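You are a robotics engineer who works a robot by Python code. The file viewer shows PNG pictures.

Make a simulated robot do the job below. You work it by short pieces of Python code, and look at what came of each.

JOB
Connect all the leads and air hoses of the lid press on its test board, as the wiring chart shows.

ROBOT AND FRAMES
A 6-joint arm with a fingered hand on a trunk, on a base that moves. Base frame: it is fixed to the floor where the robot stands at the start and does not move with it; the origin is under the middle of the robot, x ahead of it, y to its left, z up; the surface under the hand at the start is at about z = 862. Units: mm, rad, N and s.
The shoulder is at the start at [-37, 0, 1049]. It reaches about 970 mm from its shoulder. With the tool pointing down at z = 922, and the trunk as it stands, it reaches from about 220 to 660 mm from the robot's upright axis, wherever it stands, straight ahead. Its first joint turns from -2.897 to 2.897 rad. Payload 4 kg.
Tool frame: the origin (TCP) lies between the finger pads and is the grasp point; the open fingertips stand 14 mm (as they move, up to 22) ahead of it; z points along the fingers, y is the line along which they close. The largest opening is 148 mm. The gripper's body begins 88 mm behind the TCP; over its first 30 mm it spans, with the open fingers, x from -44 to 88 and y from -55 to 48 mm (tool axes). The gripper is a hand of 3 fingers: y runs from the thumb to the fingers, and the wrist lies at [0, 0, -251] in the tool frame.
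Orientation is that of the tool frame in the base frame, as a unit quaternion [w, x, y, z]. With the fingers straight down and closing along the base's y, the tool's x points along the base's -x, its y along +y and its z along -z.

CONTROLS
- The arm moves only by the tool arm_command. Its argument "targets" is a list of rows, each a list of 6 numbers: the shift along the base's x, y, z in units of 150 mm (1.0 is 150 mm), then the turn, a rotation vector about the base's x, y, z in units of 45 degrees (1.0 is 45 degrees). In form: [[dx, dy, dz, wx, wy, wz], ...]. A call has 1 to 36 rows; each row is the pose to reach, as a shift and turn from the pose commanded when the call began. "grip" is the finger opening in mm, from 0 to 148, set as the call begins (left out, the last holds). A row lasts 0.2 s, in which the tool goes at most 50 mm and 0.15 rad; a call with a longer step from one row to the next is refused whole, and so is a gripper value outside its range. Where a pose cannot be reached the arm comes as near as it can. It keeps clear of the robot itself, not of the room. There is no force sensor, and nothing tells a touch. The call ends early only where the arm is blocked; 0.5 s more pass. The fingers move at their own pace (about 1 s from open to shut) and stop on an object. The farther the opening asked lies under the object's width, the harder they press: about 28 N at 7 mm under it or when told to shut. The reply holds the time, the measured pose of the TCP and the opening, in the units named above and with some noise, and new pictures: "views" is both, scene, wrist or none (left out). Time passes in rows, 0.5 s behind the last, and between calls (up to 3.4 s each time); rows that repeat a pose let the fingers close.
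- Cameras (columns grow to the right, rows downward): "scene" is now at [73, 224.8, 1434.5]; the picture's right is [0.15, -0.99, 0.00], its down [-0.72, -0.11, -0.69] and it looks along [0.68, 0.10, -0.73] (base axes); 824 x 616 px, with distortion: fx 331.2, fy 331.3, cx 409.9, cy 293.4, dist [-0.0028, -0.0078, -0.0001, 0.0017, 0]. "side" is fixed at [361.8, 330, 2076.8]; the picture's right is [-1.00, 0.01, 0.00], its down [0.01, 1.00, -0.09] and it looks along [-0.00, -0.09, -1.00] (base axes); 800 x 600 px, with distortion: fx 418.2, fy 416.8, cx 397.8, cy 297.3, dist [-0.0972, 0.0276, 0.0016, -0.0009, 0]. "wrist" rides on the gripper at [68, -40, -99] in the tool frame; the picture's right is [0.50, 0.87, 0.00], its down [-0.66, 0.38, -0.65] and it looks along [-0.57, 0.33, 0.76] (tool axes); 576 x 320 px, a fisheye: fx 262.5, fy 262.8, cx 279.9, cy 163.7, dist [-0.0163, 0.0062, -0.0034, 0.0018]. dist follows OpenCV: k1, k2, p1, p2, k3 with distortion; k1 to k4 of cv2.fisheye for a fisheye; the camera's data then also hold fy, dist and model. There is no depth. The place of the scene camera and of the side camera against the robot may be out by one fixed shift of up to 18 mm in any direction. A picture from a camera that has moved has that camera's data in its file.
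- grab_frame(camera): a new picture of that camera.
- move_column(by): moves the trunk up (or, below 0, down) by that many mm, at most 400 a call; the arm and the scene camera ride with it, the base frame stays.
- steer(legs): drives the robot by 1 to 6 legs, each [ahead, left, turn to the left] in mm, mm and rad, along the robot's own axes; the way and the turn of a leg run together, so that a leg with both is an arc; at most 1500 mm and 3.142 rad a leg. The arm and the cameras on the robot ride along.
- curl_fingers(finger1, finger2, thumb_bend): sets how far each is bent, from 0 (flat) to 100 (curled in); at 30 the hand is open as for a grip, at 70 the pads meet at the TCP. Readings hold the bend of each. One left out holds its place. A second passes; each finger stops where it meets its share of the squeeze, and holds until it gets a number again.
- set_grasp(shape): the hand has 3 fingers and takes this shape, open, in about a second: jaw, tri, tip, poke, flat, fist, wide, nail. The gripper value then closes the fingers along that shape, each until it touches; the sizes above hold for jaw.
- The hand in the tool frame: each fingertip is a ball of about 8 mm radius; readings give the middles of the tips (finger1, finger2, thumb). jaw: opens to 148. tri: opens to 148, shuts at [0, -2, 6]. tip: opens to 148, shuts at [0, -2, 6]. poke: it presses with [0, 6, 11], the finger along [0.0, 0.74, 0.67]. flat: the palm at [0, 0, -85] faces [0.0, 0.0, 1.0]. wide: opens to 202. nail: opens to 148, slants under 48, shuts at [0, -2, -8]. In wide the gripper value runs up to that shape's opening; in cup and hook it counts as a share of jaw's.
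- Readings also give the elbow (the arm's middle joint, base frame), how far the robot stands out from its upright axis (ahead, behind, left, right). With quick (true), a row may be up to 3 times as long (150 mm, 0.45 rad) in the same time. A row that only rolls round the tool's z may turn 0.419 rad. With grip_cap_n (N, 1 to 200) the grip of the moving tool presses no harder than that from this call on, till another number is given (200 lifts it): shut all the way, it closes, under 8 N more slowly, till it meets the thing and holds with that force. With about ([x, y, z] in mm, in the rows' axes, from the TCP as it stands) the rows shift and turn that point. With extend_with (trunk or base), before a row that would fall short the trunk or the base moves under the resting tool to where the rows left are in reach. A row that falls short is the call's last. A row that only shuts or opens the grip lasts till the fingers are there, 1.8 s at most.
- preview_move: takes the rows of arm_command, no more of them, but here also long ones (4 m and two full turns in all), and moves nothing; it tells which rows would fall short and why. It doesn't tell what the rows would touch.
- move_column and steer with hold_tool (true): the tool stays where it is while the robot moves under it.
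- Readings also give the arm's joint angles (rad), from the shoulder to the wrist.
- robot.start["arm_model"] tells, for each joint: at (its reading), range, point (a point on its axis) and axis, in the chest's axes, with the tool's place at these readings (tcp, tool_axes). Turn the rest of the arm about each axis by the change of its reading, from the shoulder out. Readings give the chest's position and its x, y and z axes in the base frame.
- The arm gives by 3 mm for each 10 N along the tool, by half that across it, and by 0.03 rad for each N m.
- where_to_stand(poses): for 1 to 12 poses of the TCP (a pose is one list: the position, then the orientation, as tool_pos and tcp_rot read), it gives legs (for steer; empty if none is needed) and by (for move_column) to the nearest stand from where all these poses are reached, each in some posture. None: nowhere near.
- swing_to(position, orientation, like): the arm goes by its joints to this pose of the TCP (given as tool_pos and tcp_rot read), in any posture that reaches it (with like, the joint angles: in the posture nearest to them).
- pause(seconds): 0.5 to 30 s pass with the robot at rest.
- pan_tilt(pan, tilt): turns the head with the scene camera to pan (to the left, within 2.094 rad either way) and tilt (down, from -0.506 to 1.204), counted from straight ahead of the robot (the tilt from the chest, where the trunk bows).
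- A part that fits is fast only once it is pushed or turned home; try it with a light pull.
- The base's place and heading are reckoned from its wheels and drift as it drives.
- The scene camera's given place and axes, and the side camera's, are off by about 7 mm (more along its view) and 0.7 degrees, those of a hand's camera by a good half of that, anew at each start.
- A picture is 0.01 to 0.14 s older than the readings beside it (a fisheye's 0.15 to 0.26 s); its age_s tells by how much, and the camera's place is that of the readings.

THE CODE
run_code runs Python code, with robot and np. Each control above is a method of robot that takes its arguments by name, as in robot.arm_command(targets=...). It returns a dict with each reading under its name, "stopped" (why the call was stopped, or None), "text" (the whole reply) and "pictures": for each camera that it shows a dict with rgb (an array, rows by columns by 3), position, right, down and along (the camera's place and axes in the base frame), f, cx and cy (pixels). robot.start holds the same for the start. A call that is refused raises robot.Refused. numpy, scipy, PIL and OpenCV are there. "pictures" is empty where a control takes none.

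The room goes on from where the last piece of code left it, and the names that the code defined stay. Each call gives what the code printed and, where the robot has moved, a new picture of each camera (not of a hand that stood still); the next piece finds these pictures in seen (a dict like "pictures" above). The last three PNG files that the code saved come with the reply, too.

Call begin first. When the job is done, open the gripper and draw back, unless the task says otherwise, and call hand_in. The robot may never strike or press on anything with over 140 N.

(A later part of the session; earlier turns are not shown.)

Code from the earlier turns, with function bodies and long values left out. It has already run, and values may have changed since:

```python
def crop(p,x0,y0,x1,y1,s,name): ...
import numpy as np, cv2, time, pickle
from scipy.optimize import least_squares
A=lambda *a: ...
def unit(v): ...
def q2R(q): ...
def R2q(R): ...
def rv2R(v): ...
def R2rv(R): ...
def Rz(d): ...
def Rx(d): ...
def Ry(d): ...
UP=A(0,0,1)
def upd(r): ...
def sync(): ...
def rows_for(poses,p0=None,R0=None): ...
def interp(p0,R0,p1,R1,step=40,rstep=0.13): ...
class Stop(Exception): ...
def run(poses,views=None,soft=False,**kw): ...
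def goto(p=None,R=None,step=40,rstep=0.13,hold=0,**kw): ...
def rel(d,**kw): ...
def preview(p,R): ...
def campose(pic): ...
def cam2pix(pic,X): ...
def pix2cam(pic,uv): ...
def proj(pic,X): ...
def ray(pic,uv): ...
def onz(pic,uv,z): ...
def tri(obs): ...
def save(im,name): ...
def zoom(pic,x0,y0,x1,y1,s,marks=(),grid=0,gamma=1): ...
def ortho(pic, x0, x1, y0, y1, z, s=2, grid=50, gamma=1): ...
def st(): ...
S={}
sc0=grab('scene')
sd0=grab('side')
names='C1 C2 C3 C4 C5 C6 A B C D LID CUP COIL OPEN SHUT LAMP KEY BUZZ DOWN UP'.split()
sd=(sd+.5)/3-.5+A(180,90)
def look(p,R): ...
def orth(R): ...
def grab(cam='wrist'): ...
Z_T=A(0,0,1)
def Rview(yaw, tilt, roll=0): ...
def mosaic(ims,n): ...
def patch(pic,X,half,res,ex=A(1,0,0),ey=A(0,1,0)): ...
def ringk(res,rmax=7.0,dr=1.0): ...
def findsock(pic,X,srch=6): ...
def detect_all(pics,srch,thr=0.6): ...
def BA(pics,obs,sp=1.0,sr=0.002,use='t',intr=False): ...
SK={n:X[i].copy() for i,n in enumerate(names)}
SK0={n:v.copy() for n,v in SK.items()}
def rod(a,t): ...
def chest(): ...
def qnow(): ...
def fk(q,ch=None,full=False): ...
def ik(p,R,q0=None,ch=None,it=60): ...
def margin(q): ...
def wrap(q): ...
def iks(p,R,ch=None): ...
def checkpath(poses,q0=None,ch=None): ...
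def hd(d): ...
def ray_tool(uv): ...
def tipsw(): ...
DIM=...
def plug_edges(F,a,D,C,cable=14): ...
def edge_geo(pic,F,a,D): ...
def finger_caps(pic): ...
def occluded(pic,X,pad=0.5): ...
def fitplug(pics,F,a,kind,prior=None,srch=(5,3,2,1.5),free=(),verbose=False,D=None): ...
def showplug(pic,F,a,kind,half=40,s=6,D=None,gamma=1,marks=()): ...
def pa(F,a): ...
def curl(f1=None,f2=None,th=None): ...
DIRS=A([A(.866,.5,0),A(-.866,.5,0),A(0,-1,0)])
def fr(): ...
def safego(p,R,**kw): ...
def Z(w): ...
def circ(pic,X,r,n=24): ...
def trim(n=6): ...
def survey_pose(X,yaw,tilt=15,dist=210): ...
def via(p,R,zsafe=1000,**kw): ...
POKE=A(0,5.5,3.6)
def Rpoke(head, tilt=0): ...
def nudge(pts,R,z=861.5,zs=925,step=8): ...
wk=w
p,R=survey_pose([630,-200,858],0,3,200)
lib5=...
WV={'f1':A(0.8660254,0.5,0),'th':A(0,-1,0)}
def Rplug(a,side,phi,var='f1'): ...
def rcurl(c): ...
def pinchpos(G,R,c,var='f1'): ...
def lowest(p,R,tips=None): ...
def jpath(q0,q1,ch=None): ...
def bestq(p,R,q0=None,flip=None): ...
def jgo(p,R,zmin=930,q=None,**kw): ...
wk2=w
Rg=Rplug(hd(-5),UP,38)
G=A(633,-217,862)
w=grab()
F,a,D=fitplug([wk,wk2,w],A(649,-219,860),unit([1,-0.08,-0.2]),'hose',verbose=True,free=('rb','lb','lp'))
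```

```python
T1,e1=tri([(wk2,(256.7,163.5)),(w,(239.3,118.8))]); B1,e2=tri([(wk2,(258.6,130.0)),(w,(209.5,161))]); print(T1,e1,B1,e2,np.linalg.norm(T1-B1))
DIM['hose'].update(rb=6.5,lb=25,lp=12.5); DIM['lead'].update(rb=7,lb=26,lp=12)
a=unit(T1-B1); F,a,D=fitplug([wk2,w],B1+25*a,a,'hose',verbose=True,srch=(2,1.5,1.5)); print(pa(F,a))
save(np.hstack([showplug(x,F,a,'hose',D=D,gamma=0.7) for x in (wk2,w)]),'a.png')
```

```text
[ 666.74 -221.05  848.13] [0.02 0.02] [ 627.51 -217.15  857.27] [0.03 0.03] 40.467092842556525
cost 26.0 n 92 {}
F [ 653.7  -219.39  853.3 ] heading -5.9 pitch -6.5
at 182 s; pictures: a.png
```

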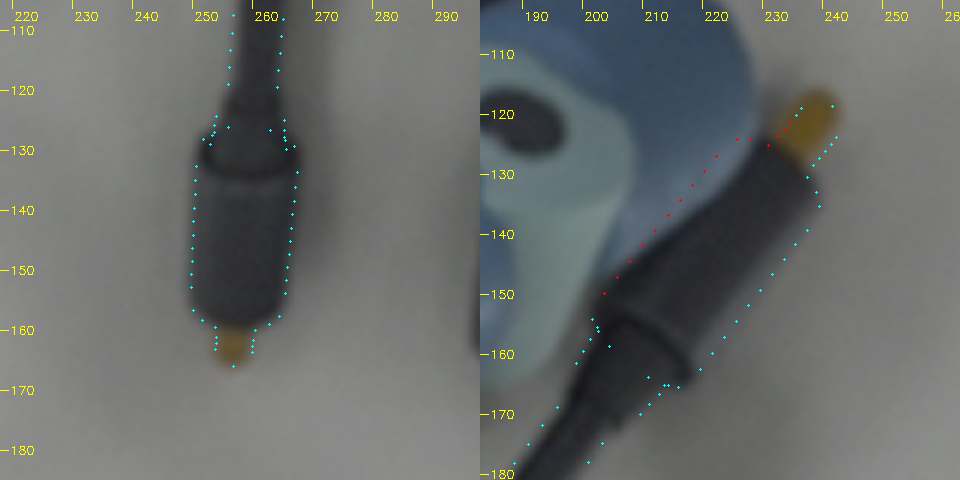

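```python
lib6=r'''
def vcurl(var,top=None,side=None):
    return curl(top,side,side) if var=='f1' else curl(side,side,top)
def lerr(n=3):
    E=[]; p0=S['cp'].copy()
    for i in range(n):
        goto(p0+A(0,0,1.5*((n-1-i)%2))); E.append(S['p']-S['cp'])
    return A(E).mean(0)
def Z(w,g=0.8): return zoom(w,200,70,340,220,3,gamma=g)
def gap(var):
    T=A(S['r']['fingertips']); return np.linalg.norm(T[1]-T[2]) if var=='f1' else np.linalg.norm(T[0]-T[1])
def pinch(G,R,var,cs=(64,65,66),c0=62,top=58,ims=None):
    vcurl(var,top,c0)
    safego(pinchpos(G,R,c0,var)+A(0,0,20),R,step=20); e=lerr(); G=A(G)-e
    goto(pinchpos(G,R,c0,var)+A(0,0,6),step=8); goto(pinchpos(G,R,c0,var),step=4,hold=1); print('e',e,'down',S['p']-S['cp']-e); fr()
    if ims is not None: ims.append(Z(grab()))
    for c in cs:
        vcurl(var,None,c); goto(pinchpos(G,R,c,var)-A(0,0,0.5),step=5); print(c,'gap %.1f'%gap(var),end=' '); fr()
    if ims is not None: ims.append(Z(grab()))
    return G
'''
open('lib6.py','w').write(lib6); exec(lib6)
ims=[]; Rg=Rplug(hd(-6),UP,38)
Gc=pinch(A(635,-217.7,858.7),Rg,'f1',cs=(64,65.5,66.5),ims=ims)
curl(70); ims.append(Z(grab()))
rel([0,0,10],step=4,hold=1); fr(); ims.append(Z(grab()))
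rel([0,0,25],step=8,hold=1); fr(); ims.append(Z(grab()))
save(mosaic(ims,3),'a.png')
```

```text
e [-1.28 -0.56 -1.54] down [-0.18  0.04  1.82]
r [32.49 22.61 21.6 ] z [6.4 5.9 5.8] bend [57.0, 62.0, 62.0] world z [894.87 860.47 861.22]
64 gap 31.6 r [32.49 18.56 18.4 ] z [6.4 6.  6.8] bend [57.0, 64.0, 64.0] world z [891.57 858.02 858.69]
65.5 gap 30.9 r [32.49 18.16 17.1 ] z [6.4 6.5 5.5] bend [57.0, 65.0, 65.0] world z [891.97 859.29 860.47]
66.5 gap 27.0 r [32.49 11.64 20.6 ] z [6.4 3.9 1.9] bend [57.0, 69.0, 61.0] world z [890.57 860.23 859.78]
r [ 8.31 14.36 16.4 ] z [7.  6.2 3.4] bend [70.0, 66.0, 63.0] world z [880.14 868.18 869.09]
r [ 8.31 14.36 16.4 ] z [7.  6.2 3.4] bend [70.0, 66.0, 63.0] world z [906.24 894.28 895.19]
at 195 s; pictures: scene, wrist, side, a.png
```

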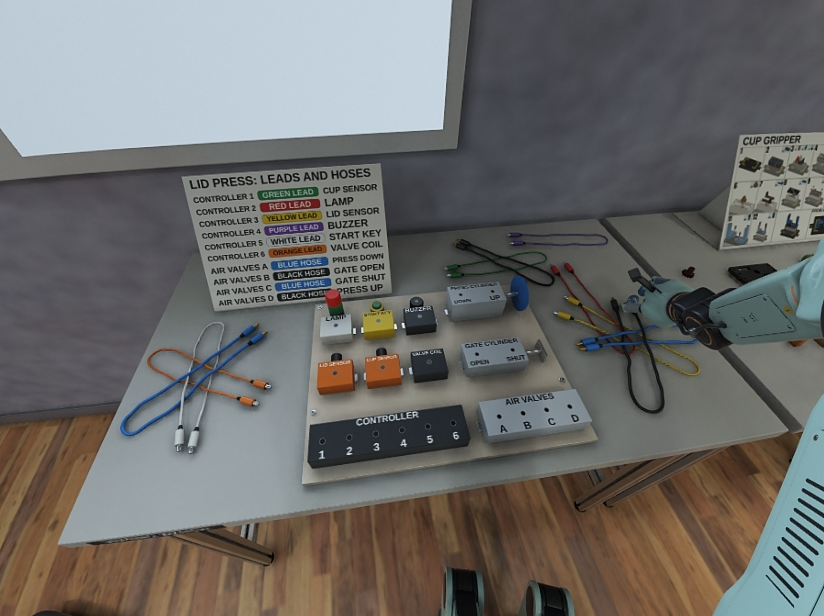

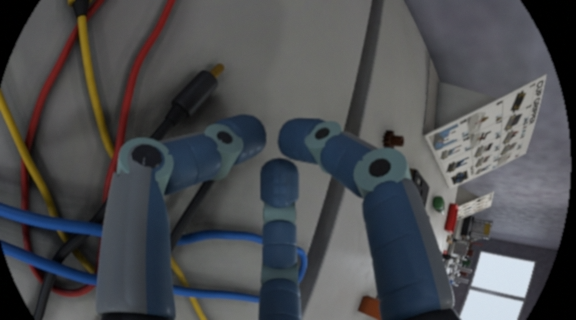

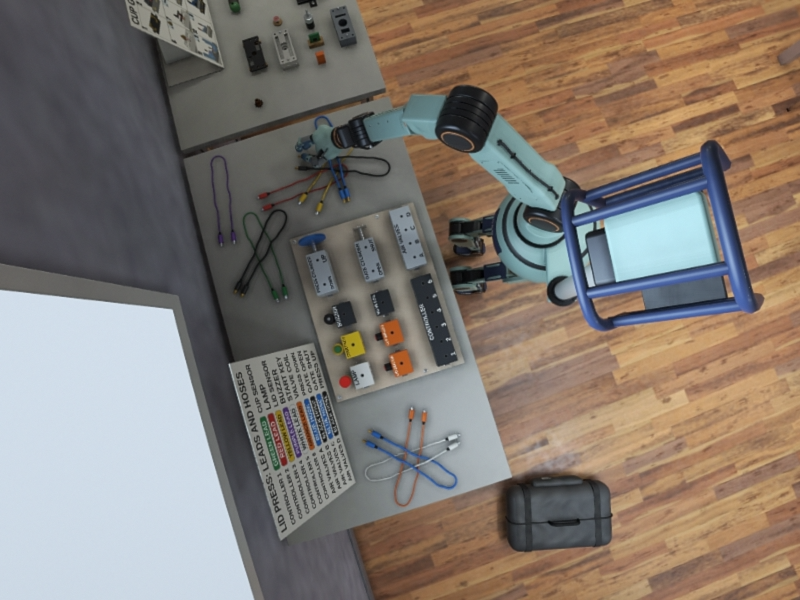

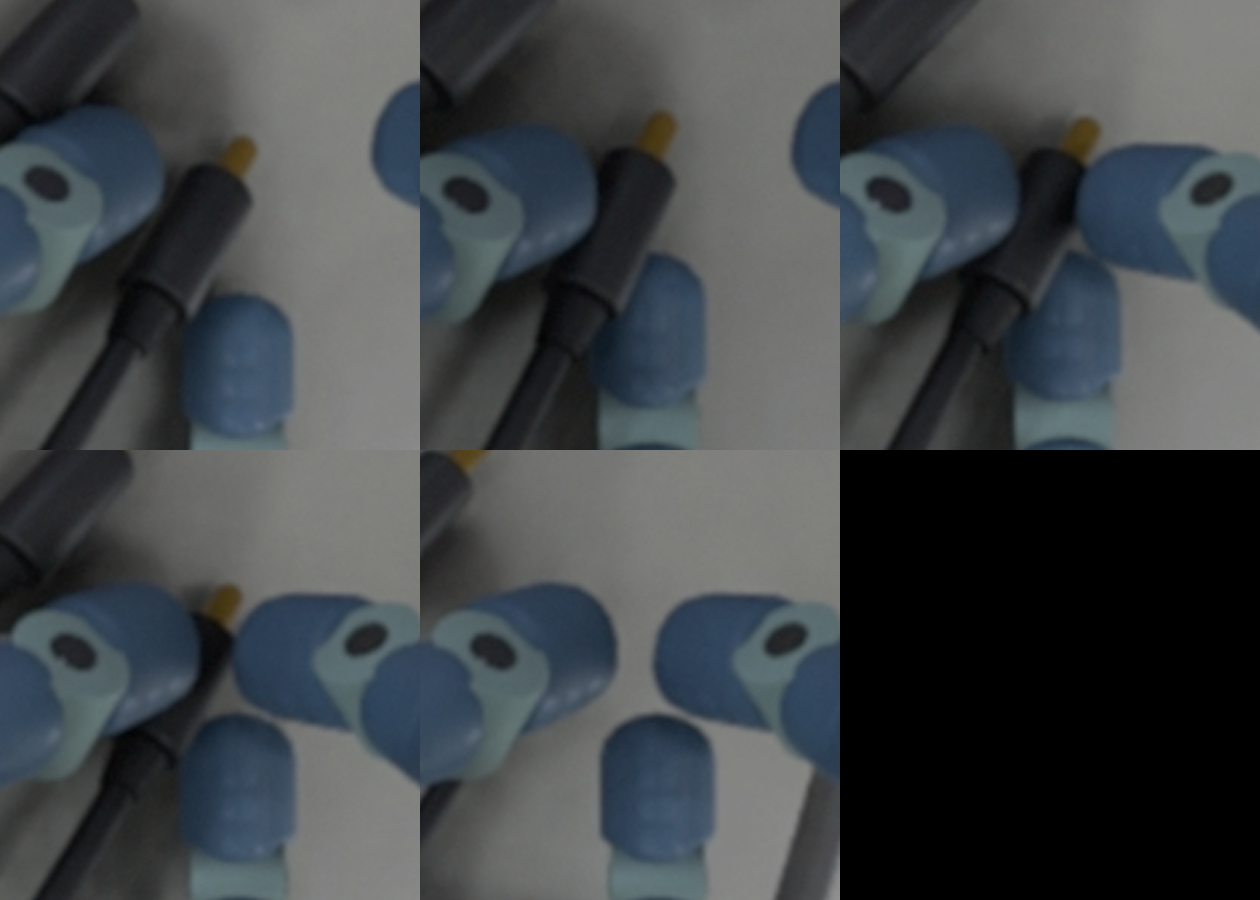

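```python
curl(55,52,52); rel([0,0,3],hold=2)
w=grab(); save(ortho(w,590,690,-270,-160,859,6,10,gamma=0.8),'a.png')
```

```text
at 197 s; pictures: scene, wrist, side, a.png
```

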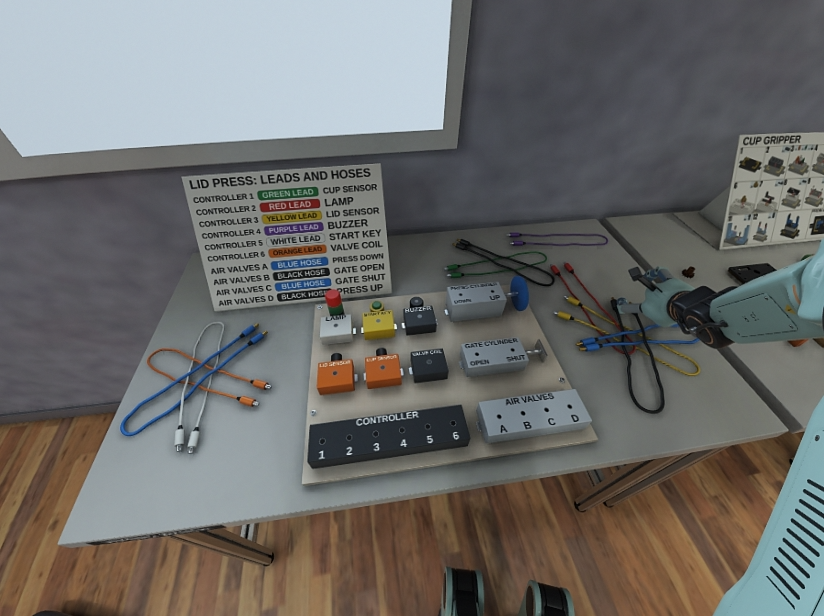

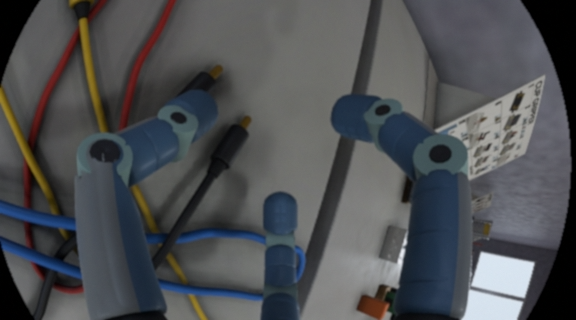

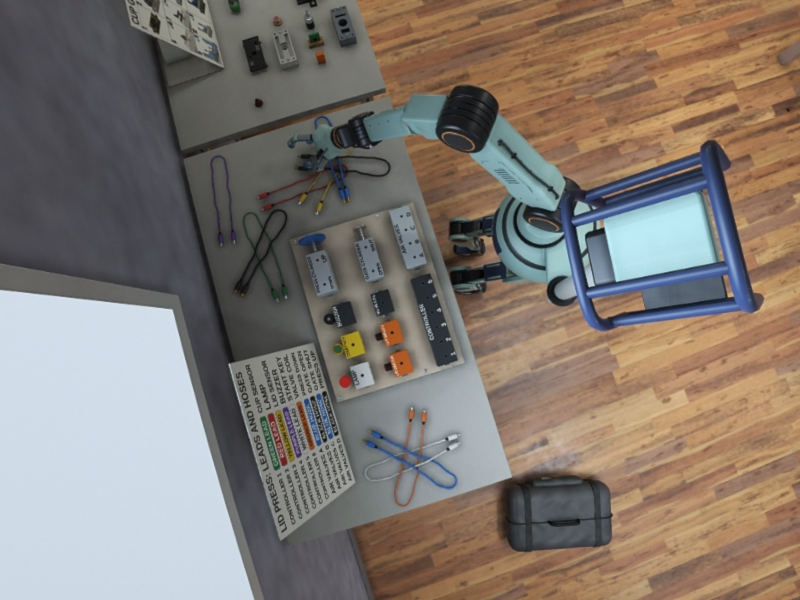

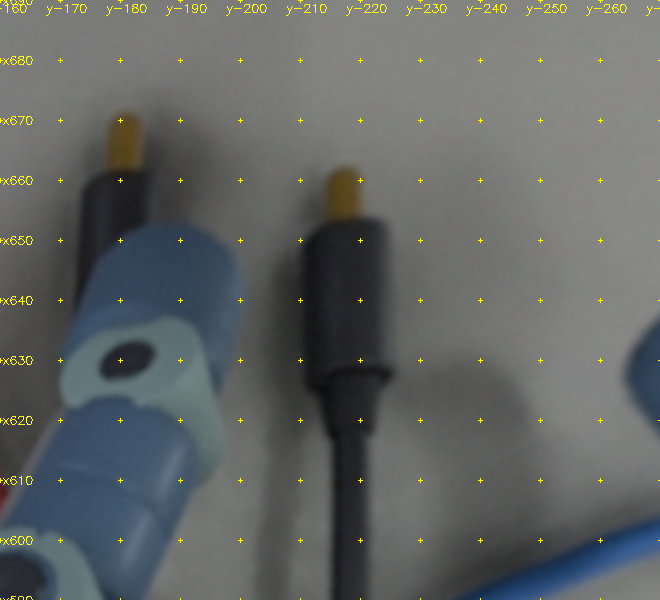

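```python
ims=[]; Rg=Rplug(hd(1),UP,38)
Gc=pinch(A(634.5,-218,860.5),Rg,'f1',cs=(64,66,67,68),ims=ims)
curl(70); ims.append(Z(grab()))
rel([0,0,10],step=4,hold=1); fr(); ims.append(Z(grab()))
rel([0,0,15],step=8,hold=1); fr(); ims.append(Z(grab()))
save(mosaic(ims,3),'a.png')
```

```text
e [ 0.31 -0.51 -0.88] down [-1.29  0.46 -1.18]
r [33.12 23.59 23.5 ] z [6.3 6.9 6.2] bend [57.0, 62.0, 62.0] world z [894.22 858.8  858.69]
64 gap 33.3 r [33.12 19.98 18.6 ] z [6.3 6.1 5.5] bend [57.0, 64.0, 64.0] world z [893.92 860.12 860.75]
66 gap 25.8 r [33.12 14.29 15.1 ] z [6.3 6.7 5.1] bend [57.0, 66.0, 65.0] world z [891.82 860.39 860.35]
67 gap 25.3 r [33.12 10.79 16.1 ] z [6.3 4.  6.4] bend [57.0, 69.0, 66.0] world z [891.42 864.48 858.75]
68 gap 24.5 r [33.12  9.66 14.  ] z [6.3 5.  4.8] bend [57.0, 70.0, 66.0] world z [889.61 864.46 859.03]
r [ 9.08  5.38 10.2 ] z [6.8 3.2 5.9] bend [69.0, 72.0, 69.0] world z [880.57 875.11 869.72]
r [10.08  4.15 12.6 ] z [6.9 3.6 6.2] bend [69.0, 72.0, 68.0] world z [897.59 891.42 885.09]
at 212 s; pictures: scene, wrist, side, a.png
```

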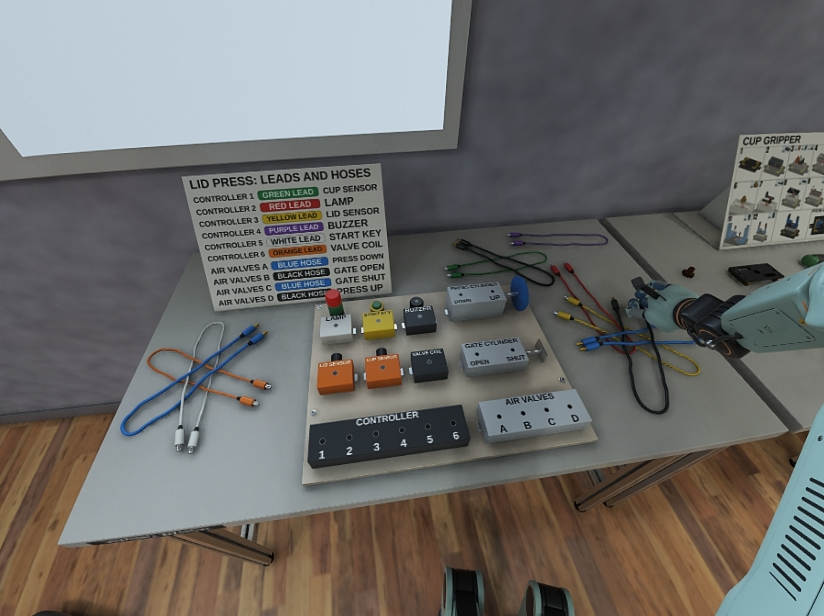

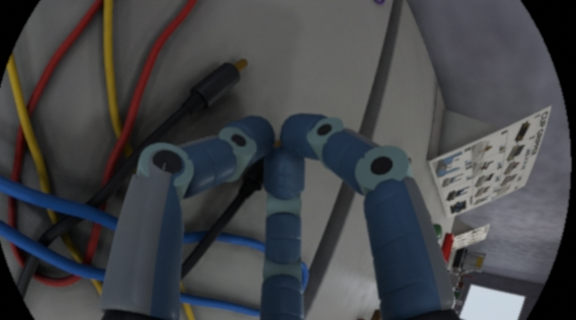

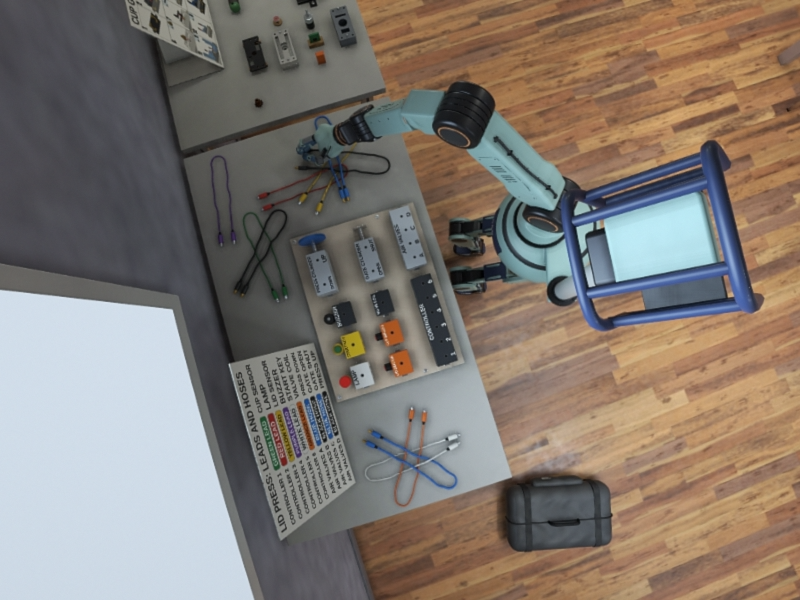

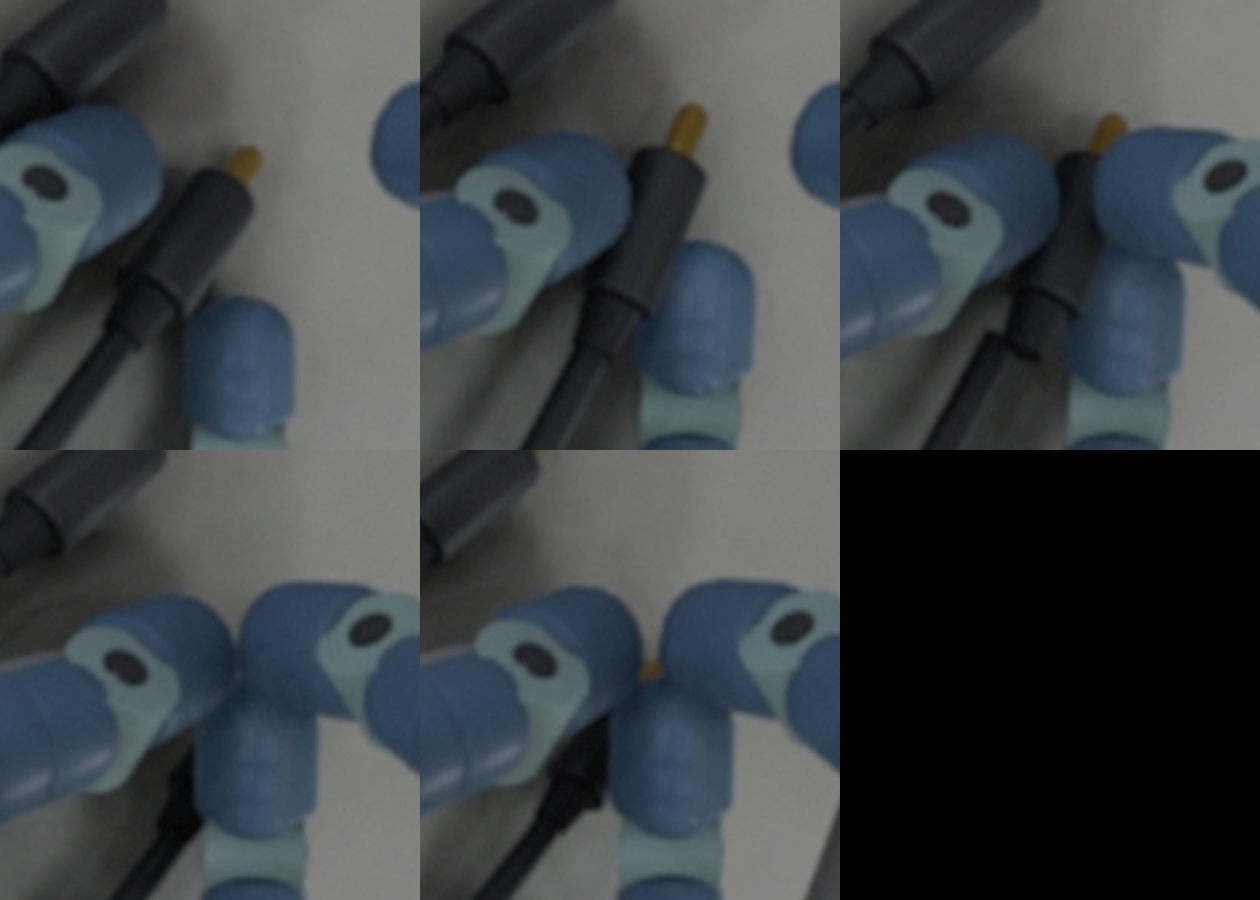

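```python
curl(50,55,55); rel([0,0,110])
jgo(A(450,-100,1040),Rview(0,10)); st()
upd(robot.set_grasp(shape='jaw'))
r=upd(robot.steer(legs=[[100,-60,0]])); sync(); print(r['text'])
```

```text
p [ 449.4 -100.2 1039.6] err [-0.6 -0.2 -0.4] rerr [-0.29  0.05 -0.11] q [0.204, 0.286, 0.0, 1.447, -0.003, 1.403, -1.25] tips [[38.4, 23.1, 6.2], [-31.7, 18.3, 6.0], [-0.3, -35.1, 6.4]] t 219.0
clock: 221.6
tool_pos: [550.4, -161.8, 1038.7]
tcp_rot: [-0.084, 0.258, 0.962, -0.026]
grip_width: 147.7
shape: jaw
bend: [30.0, 30.0, 30.0]
fingertips: [[70.1, 40.6, 5.5], [-70.8, 41.7, 5.9], [0.3, -81.2, 6.1]]
joint angles: [0.202, 0.288, 0.0, 1.447, -0.005, 1.403, -1.248]
elbow: [264.7, -88.4, 1364.6]
trunk travel left (down, up): [-199.0, 118.0]
robot x, y, heading: [98.4, -61.6, -0.005]
stands out: [546.0, 309.0, 333.0, 260.0]
chest position: [34.9, -60.2, 1053.1]
chest axes: [[0.9838, -0.0009, -0.1794], [0.001, 1.0, 0.0002], [0.1794, -0.0004, 0.9838]]
head pan, tilt: [0.152, 0.813]
at 222 s; pictures: scene, wrist, side
```

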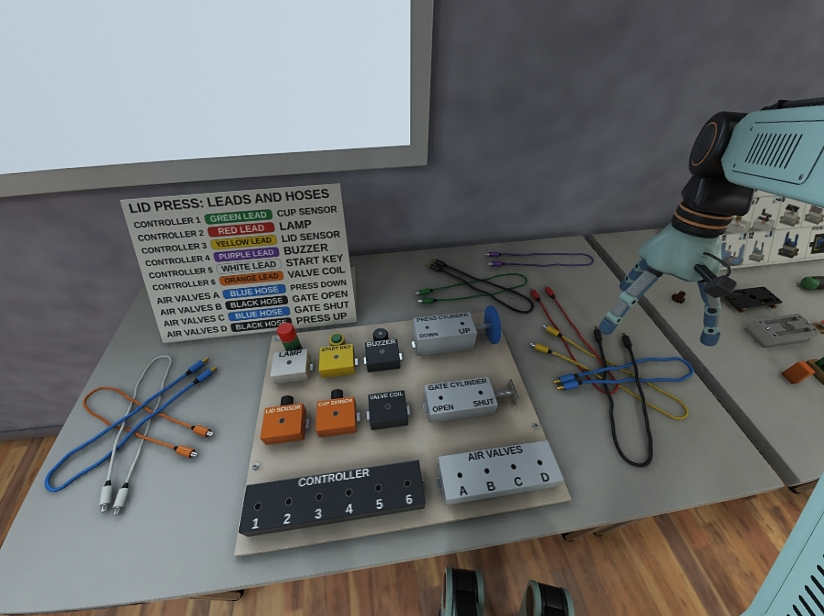

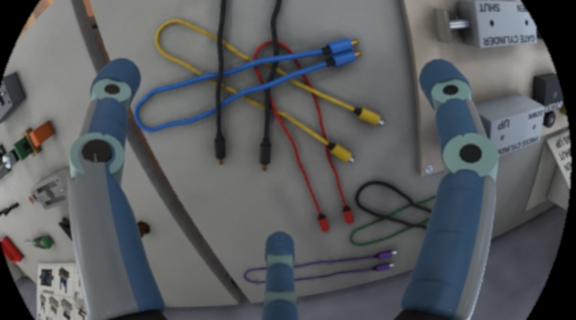

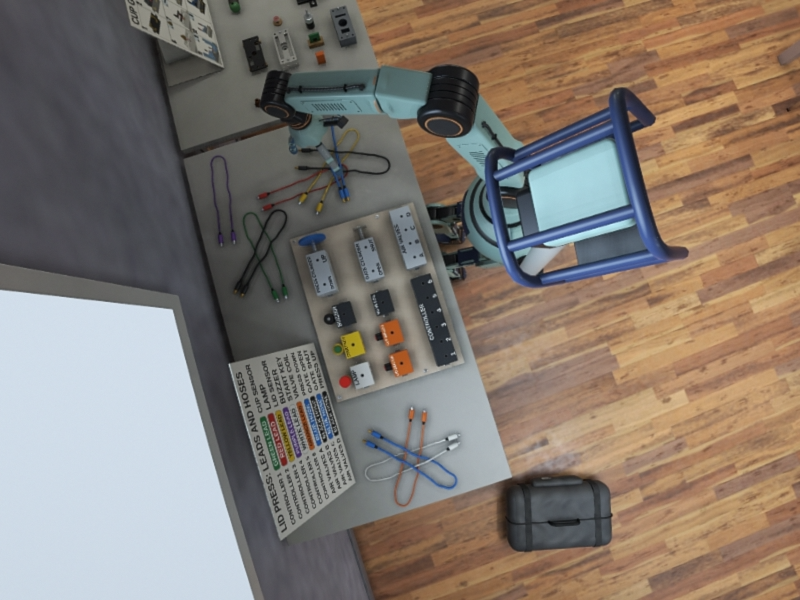

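```python
lib7=r'''
def sockobs(pic,srch=6,thr=0.65,only=None):
    out={}
    for n in (only or names):
        if n in FILLED: continue
        uv=proj(pic,SK[n])[0]
        if not(0<uv[0]<pic['rgb'].shape[1] and 0<uv[1]<pic['rgb'].shape[0]): continue
        if occluded(pic,SK[n],4)[0]: continue
        f=findsock(pic,SK[n],srch)
        if f and f[1]>thr: out[n]=f
    return out
def register(pics,srch=9,dz=True):
    global SK
    for sr in (srch,4):
        ob=[(p,n,f[0]) for p in pics for n,f in sockobs(p,sr).items()]
        c=A(list(SK.values())).mean(0)
        def T(x,X): return (X-c)@rv2R([0,0,x[3]/200]).T+c+x[:3]
        f=lambda x: np.r_[np.concatenate([proj(p,T(x,SK[n]))[0]-uv for p,n,uv in ob]),x[2]*(0.3 if dz else 30),x[3]*0.05]
        s=least_squares(f,np.zeros(4),loss='cauchy',f_scale=1.0)
        SK={n:T(s.x,v) for n,v in SK.items()}; print('reg',len(ob),s.x,'med',np.median(np.abs(s.fun)))
    print('drift',SK['D']-SK0['D'],SK['C1']-SK0['C1'])
def pnp(pic,ob,sp=10,sr=0.02):
    C,R=campose(pic); X=A([SK[n] for n in ob]); uv=A([ob[n][0] for n in ob])
    f=lambda x: np.r_[(cam2pix(pic,(X-(C+R@x[:3]))@(R@rv2R(x[3:]/300)))-uv).ravel()/0.25,x[:3]/sp,x[3:]/300/sr]
    s=least_squares(f,np.zeros(6),loss='soft_l1',f_scale=2)
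    return (C+R@s.x[:3],R@rv2R(s.x[3:]/300)),s.x,np.median(np.abs(s.fun[:-6]))*0.25
_cp0=campose
def campose(pic):
    if 'fix' in pic: return pic['fix']
    C,R=_cp0(pic)
    if pic.get('cam')=='scene' and 'SC' in S: return C+R@S['SC'][:3],R@rv2R(S['SC'][3:]/300)
    if pic.get('cam')=='side' and 'SD' in S: return S['SD']
    return C,R
'''
open('lib7.py','w').write(lib7); exec(lib7); FILLED=set()
sc0['tips']=None; sd0['tips']=None
for it in range(2):
    ob=sockobs(sc0,14 if it==0 else 5,0.5); fx,x,m=pnp(sc0,ob,15,0.03); sc0['fix']=fx; print('scene',len(ob),x,m)
C,R=_cp0({k:v for k,v in sc0.items() if k!='fix'}); S['SC']=np.r_[R.T@(fx[0]-C),R2rv(R.T@fx[1])*300]; print(S['SC'])
sd0['fix']=campose(sd0); fx,x,m=pnp(sd0,{n:(uv,) for n,uv in zip(names,sd)},15,0.03); print('side',x,m); S['SD']=fx; sd0['fix']=fx
s1=grab('scene')
pics=[]
for p,y,t in [([420,60,1020],10,20),([440,150,1020],50,15)]:
    safego(p,Rview(y,t),hold=2); pics.append(grab())
register(pics)
ob=sockobs(s1,8,0.5); print(len(ob),A([f[2]-SK[n] for n,f in ob.items()]).mean(0),A([f[2]-SK[n] for n,f in ob.items()]).std(0))
save(ortho(s1,250,950,-420,250,856,1.6,50),'a.png')
```

```text
scene 20 [  1.27   6.99 -20.54   1.86  -0.29  -0.24] 0.05589793092323703
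scene 20 [-0.    0.07 -0.02  0.04  0.    0.  ] 0.055098035741565354
[  1.26   7.06 -20.56   1.9   -0.29  -0.24]
side [ -2.73 -16.65   1.08  -5.38   1.08  -2.81] 0.1380438895644147
reg 27 [ 0.12 -1.3   0.11 -0.11] med 0.26106632764214055
reg 27 [-0.   -0.    0.01  0.  ] med 0.24765635247109685
drift [-0.01 -1.28  0.12] [ 0.2  -1.22  0.12]
20 [-0.81  1.31  0.  ] [0.15 0.22 0.  ]
at 225 s; pictures: scene, wrist, side, a.png
```

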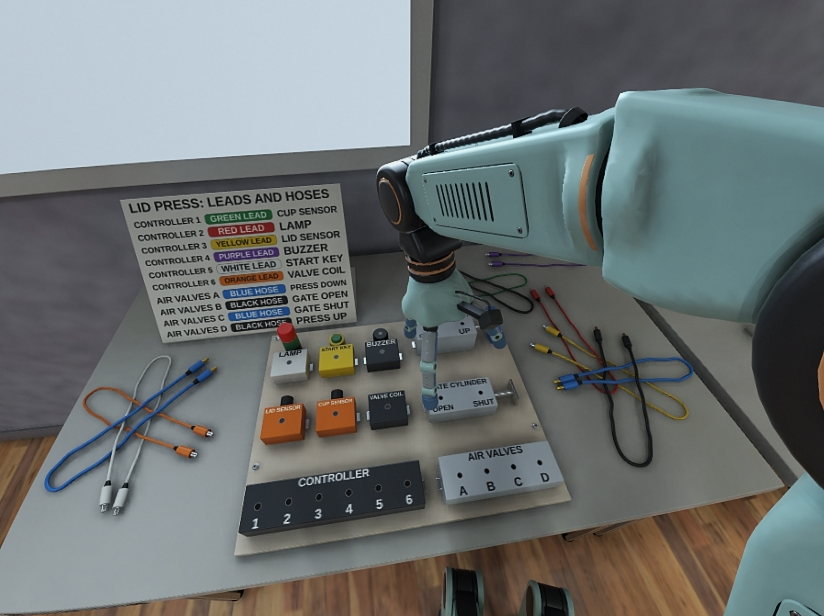

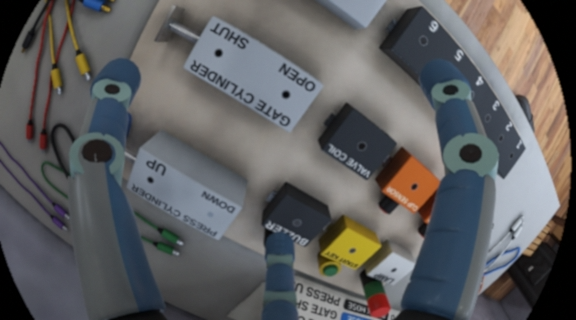

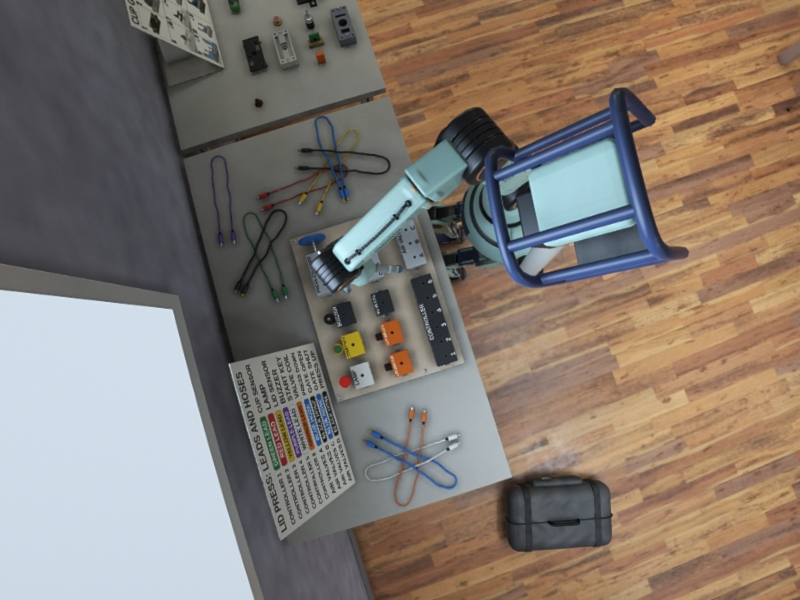

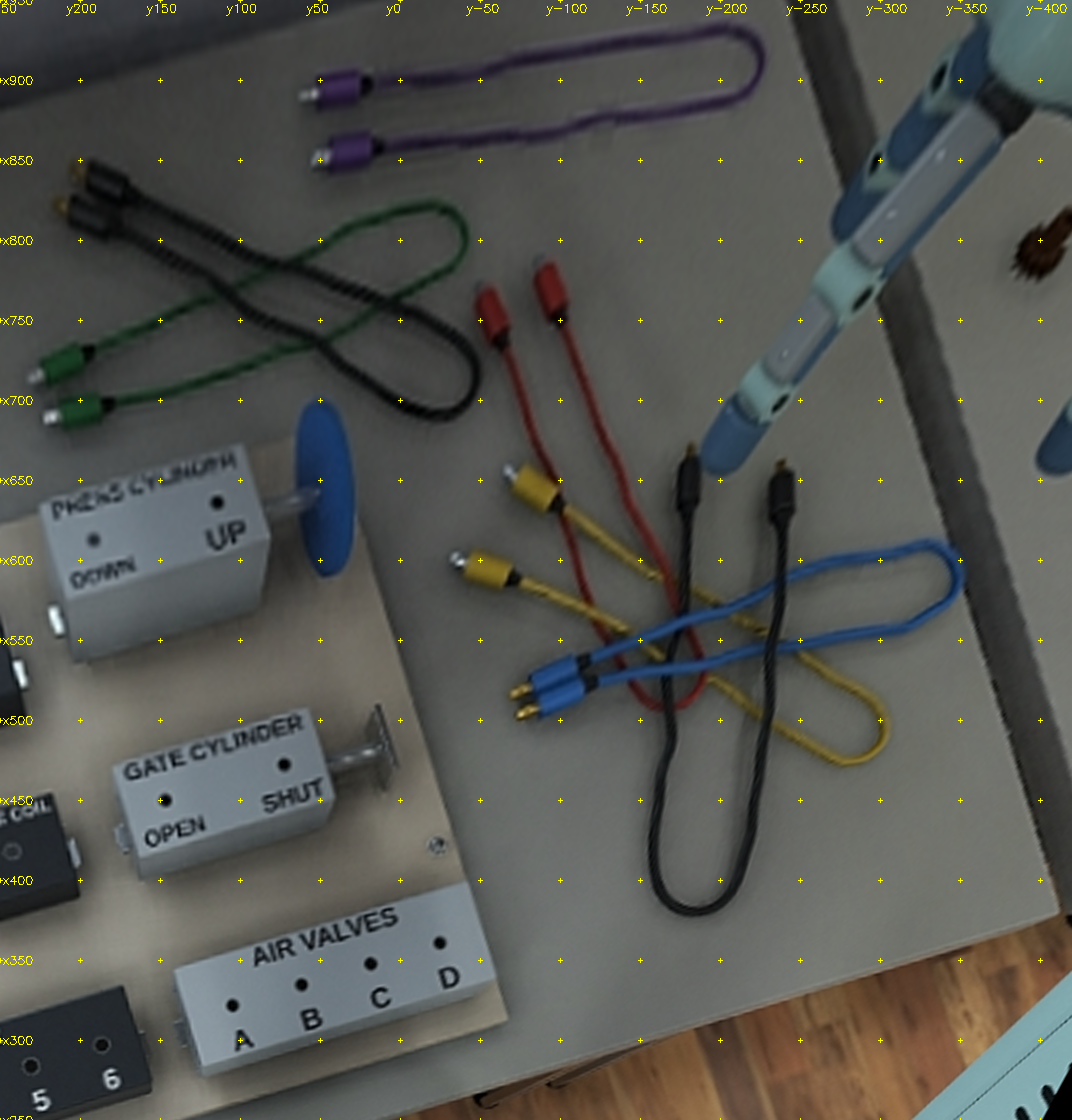

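```python
def Rnail(yhead):
    y=hd(yhead); z=-UP; return np.array([np.cross(y,z),y,z]).T
upd(robot.set_grasp(shape='nail'))
R=Rnail(90)
safego([560,-150,1020],R); safego([625,-233,920],R,hold=2); st()
w=grab(); save(ortho(w,590,700,-290,-160,858,6,10,gamma=0.8),'a.png')
```

```text
p [ 622.  -233.5  920.3] err [-3.  -0.5  0.3] rerr [0.23 0.23 0.11] q [0.314, 0.524, 0.0, 1.4, 0.065, 1.054, -1.915] tips [[70.1, 40.6, 5.5], [-70.8, 41.7, 5.9], [0.3, -81.2, 6.1]] t 229.9
at 230 s; pictures: scene, wrist, side, a.png
```

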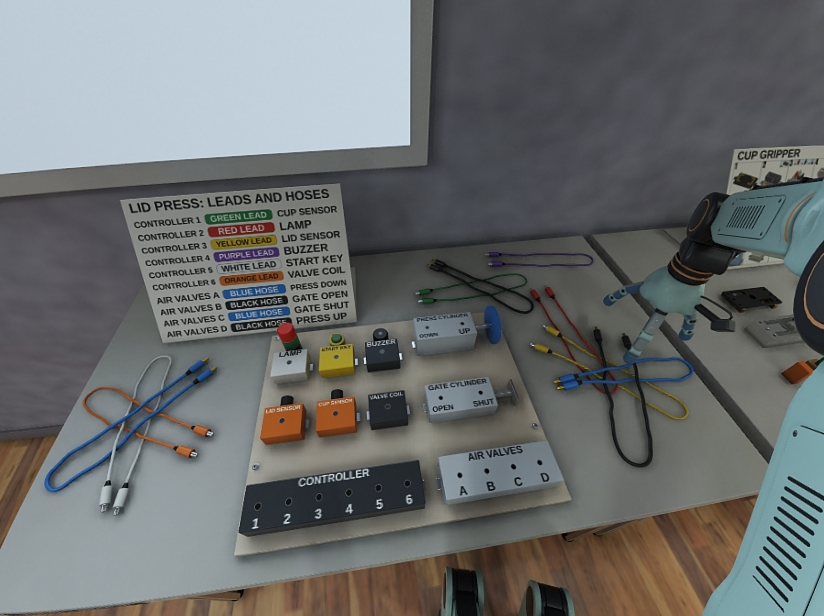

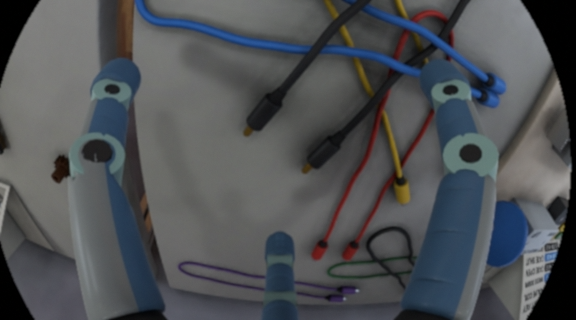

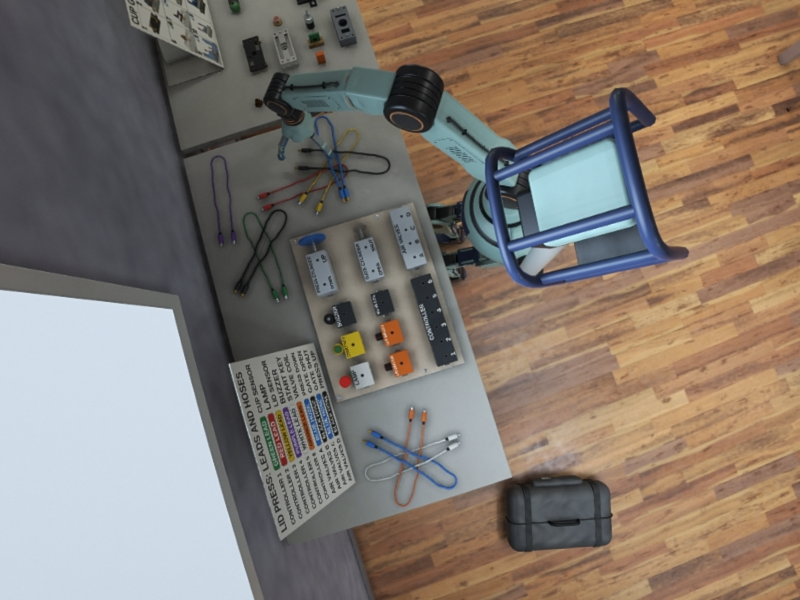

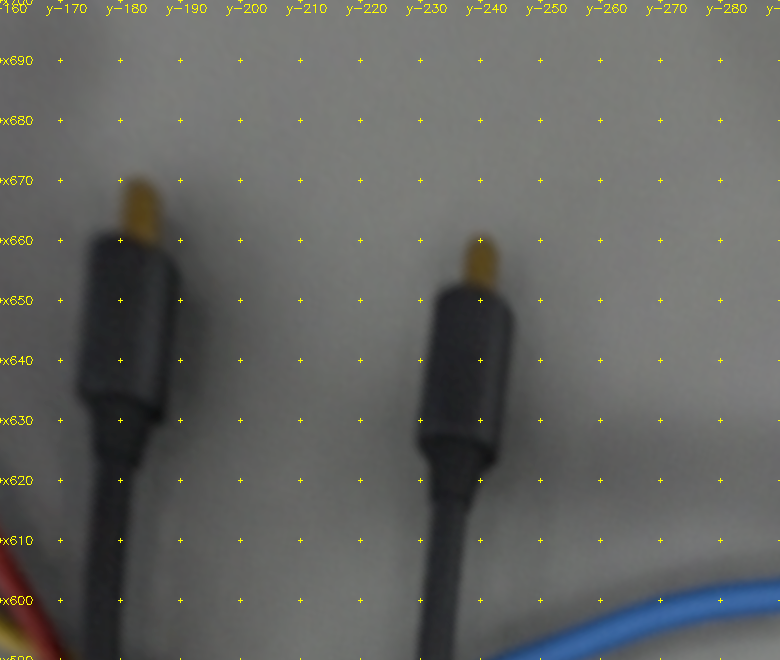

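```python
R=Rnail(83); c=A(637.5,-237.8,0)+4.5*hd(83)
goto(c+A(0,0,895),R,grip=26,hold=3); fr(); e=lerr(); print(e)
ims=[]
goto(c-e+A(0,0,866),step=10)
for z in (858,856,854,852,851):
    goto(c-e+A(0,0,z),step=4); print(z,S['p']-S['cp']-e,end=' '); fr()
    if (S['p']-S['cp']-e)[2]>2: break
ims.append(Z(grab()))
goto(grip=0,grip_cap_n=5,hold=5); fr(); print(S['r']['grip_width']); ims.append(Z(grab()))
rel([0,0,25],step=8,hold=1); fr(); print(S['r']['grip_width']); ims.append(Z(grab()))
save(mosaic(ims,3),'a.png')
s=grab('scene'); c=proj(s,S['p'])[0]; save(zoom(s,c[0]-60,c[1]-60,c[0]+80,c[1]+60,6),'b.png')
```

```text
r [42.08 44.   53.  ] z [4.1 4.8 6.1] bend [51.0, 50.0, 44.0] world z [893.19 892.18 890.91]
[-1.15 -0.7   1.63]
858 [ 0.95  1.03 -0.4 ] r [21.14 21.05 21.3 ] z [-7.9 -7.  -8.3] bend [68.0, 68.0, 56.0] world z [865.62 864.57 865.82]
856 [-0.45  0.13 -1.7 ] r [21.14 21.05 21.3 ] z [-7.9 -7.  -8.3] bend [68.0, 68.0, 56.0] world z [862.29 861.25 862.56]
854 [ 0.55  1.33 -1.4 ] r [21.14 21.05 21.3 ] z [-7.9 -7.  -8.3] bend [68.0, 68.0, 56.0] world z [860.62 859.57 860.82]
852 [ 0.45  1.33 -1.  ] r [21.14 21.05 21.3 ] z [-7.9 -7.  -8.3] bend [68.0, 68.0, 56.0] world z [859.02 857.97 859.22]
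851 [ 0.05  0.43 -1.6 ] r [21.14 21.05 21.3 ] z [-7.9 -7.  -8.3] bend [68.0, 68.0, 56.0] world z [857.42 856.37 857.62]
r [14.75 15.07 17.2 ] z [-8.  -8.6 -9. ] bend [72.0, 71.0, 58.0] world z [857.48 857.98 858.34]
18.5
r [14.75 15.07 17.2 ] z [-8.  -8.6 -9. ] bend [72.0, 71.0, 58.0] world z [883.76 884.26 884.67]
18.5
at 241 s; pictures: scene, wrist, side, a.png, b.png
```

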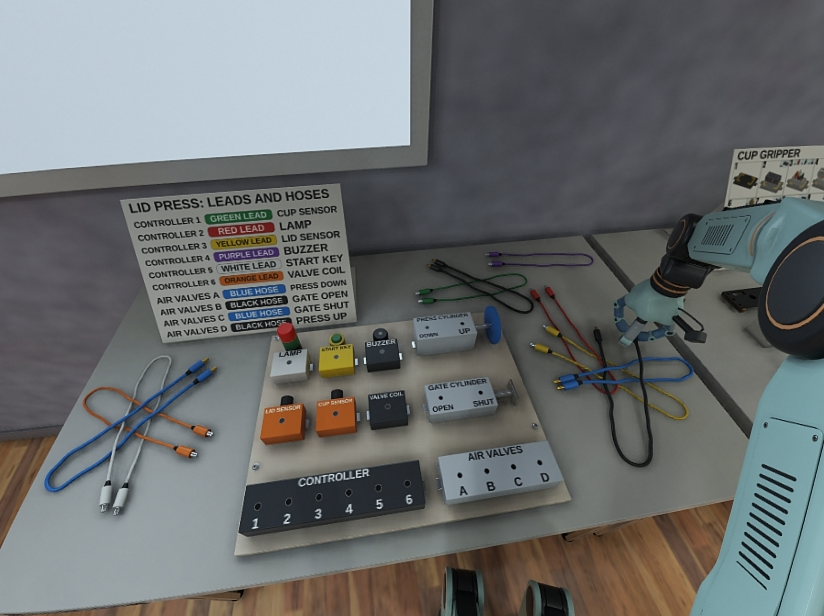

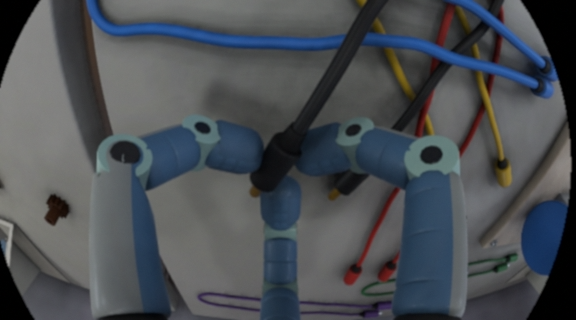

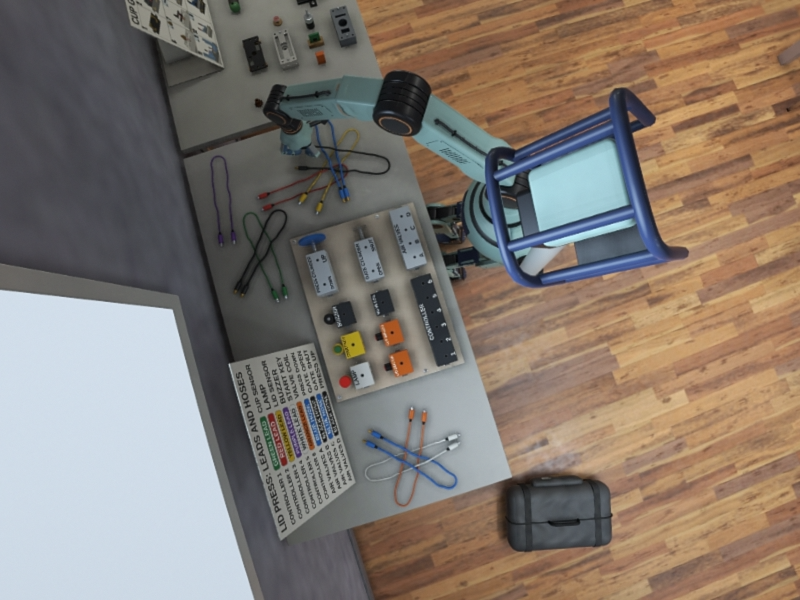

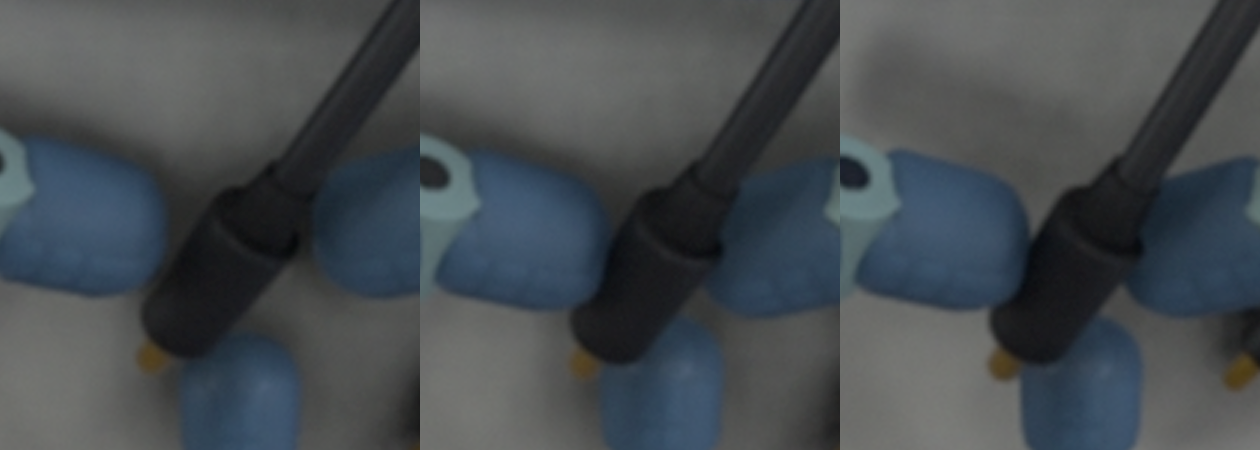

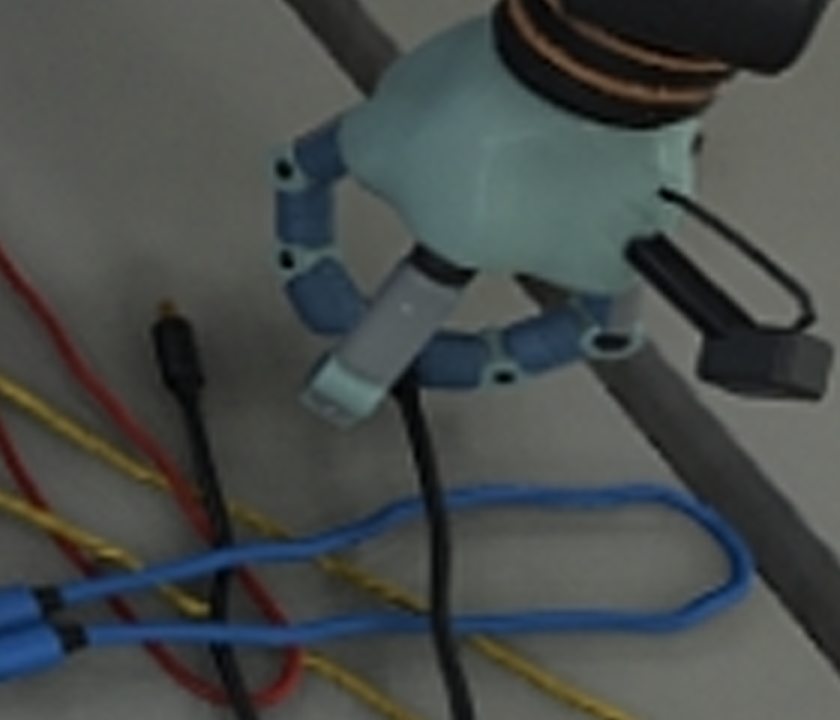

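```python
def xedge(y): return 251+(185-y)*0.218
def path(pts,step=30,rstep=0.12,**kw):
    ps=[]; a=(S['cp'],S['cR'])
    for p,R in pts: ps+=interp(*a,A(p),R,step,rstep); a=(A(p),R)
    ok,m,dq,qs=checkpath(ps)
    if not ok or m<0.03 or dq>0.5: print('path not ok',ok,m,dq,qs[-1]); raise Stop()
    return run(ps,**kw)
goto(grip=0,grip_cap_n=8)
path([([630,-250,915],Rnail(60)),([590,-290,925],Rnail(10)),([510,-310,925],Rnail(-45)),([420,-300,910],Rnail(-70)),([380,-295,890],Rnail(-78))],views=None); st()
s=grab('scene'); save(ortho(s,280,700,-420,-20,856,2,50),'a.png')
```

```text
p [ 380.1 -295.7  889.8] err [ 0.1 -0.7 -0.2] rerr [-0.09 -0.24 -0.29] q [0.67, 0.175, 0.0, 2.173, 0.183, 0.656, 0.559] tips [[13.2, 7.4, -8.9], [-12.0, 6.9, -8.9], [0.3, -16.2, -8.7]] t 247.3
at 247 s; pictures: scene, wrist, side, a.png
```

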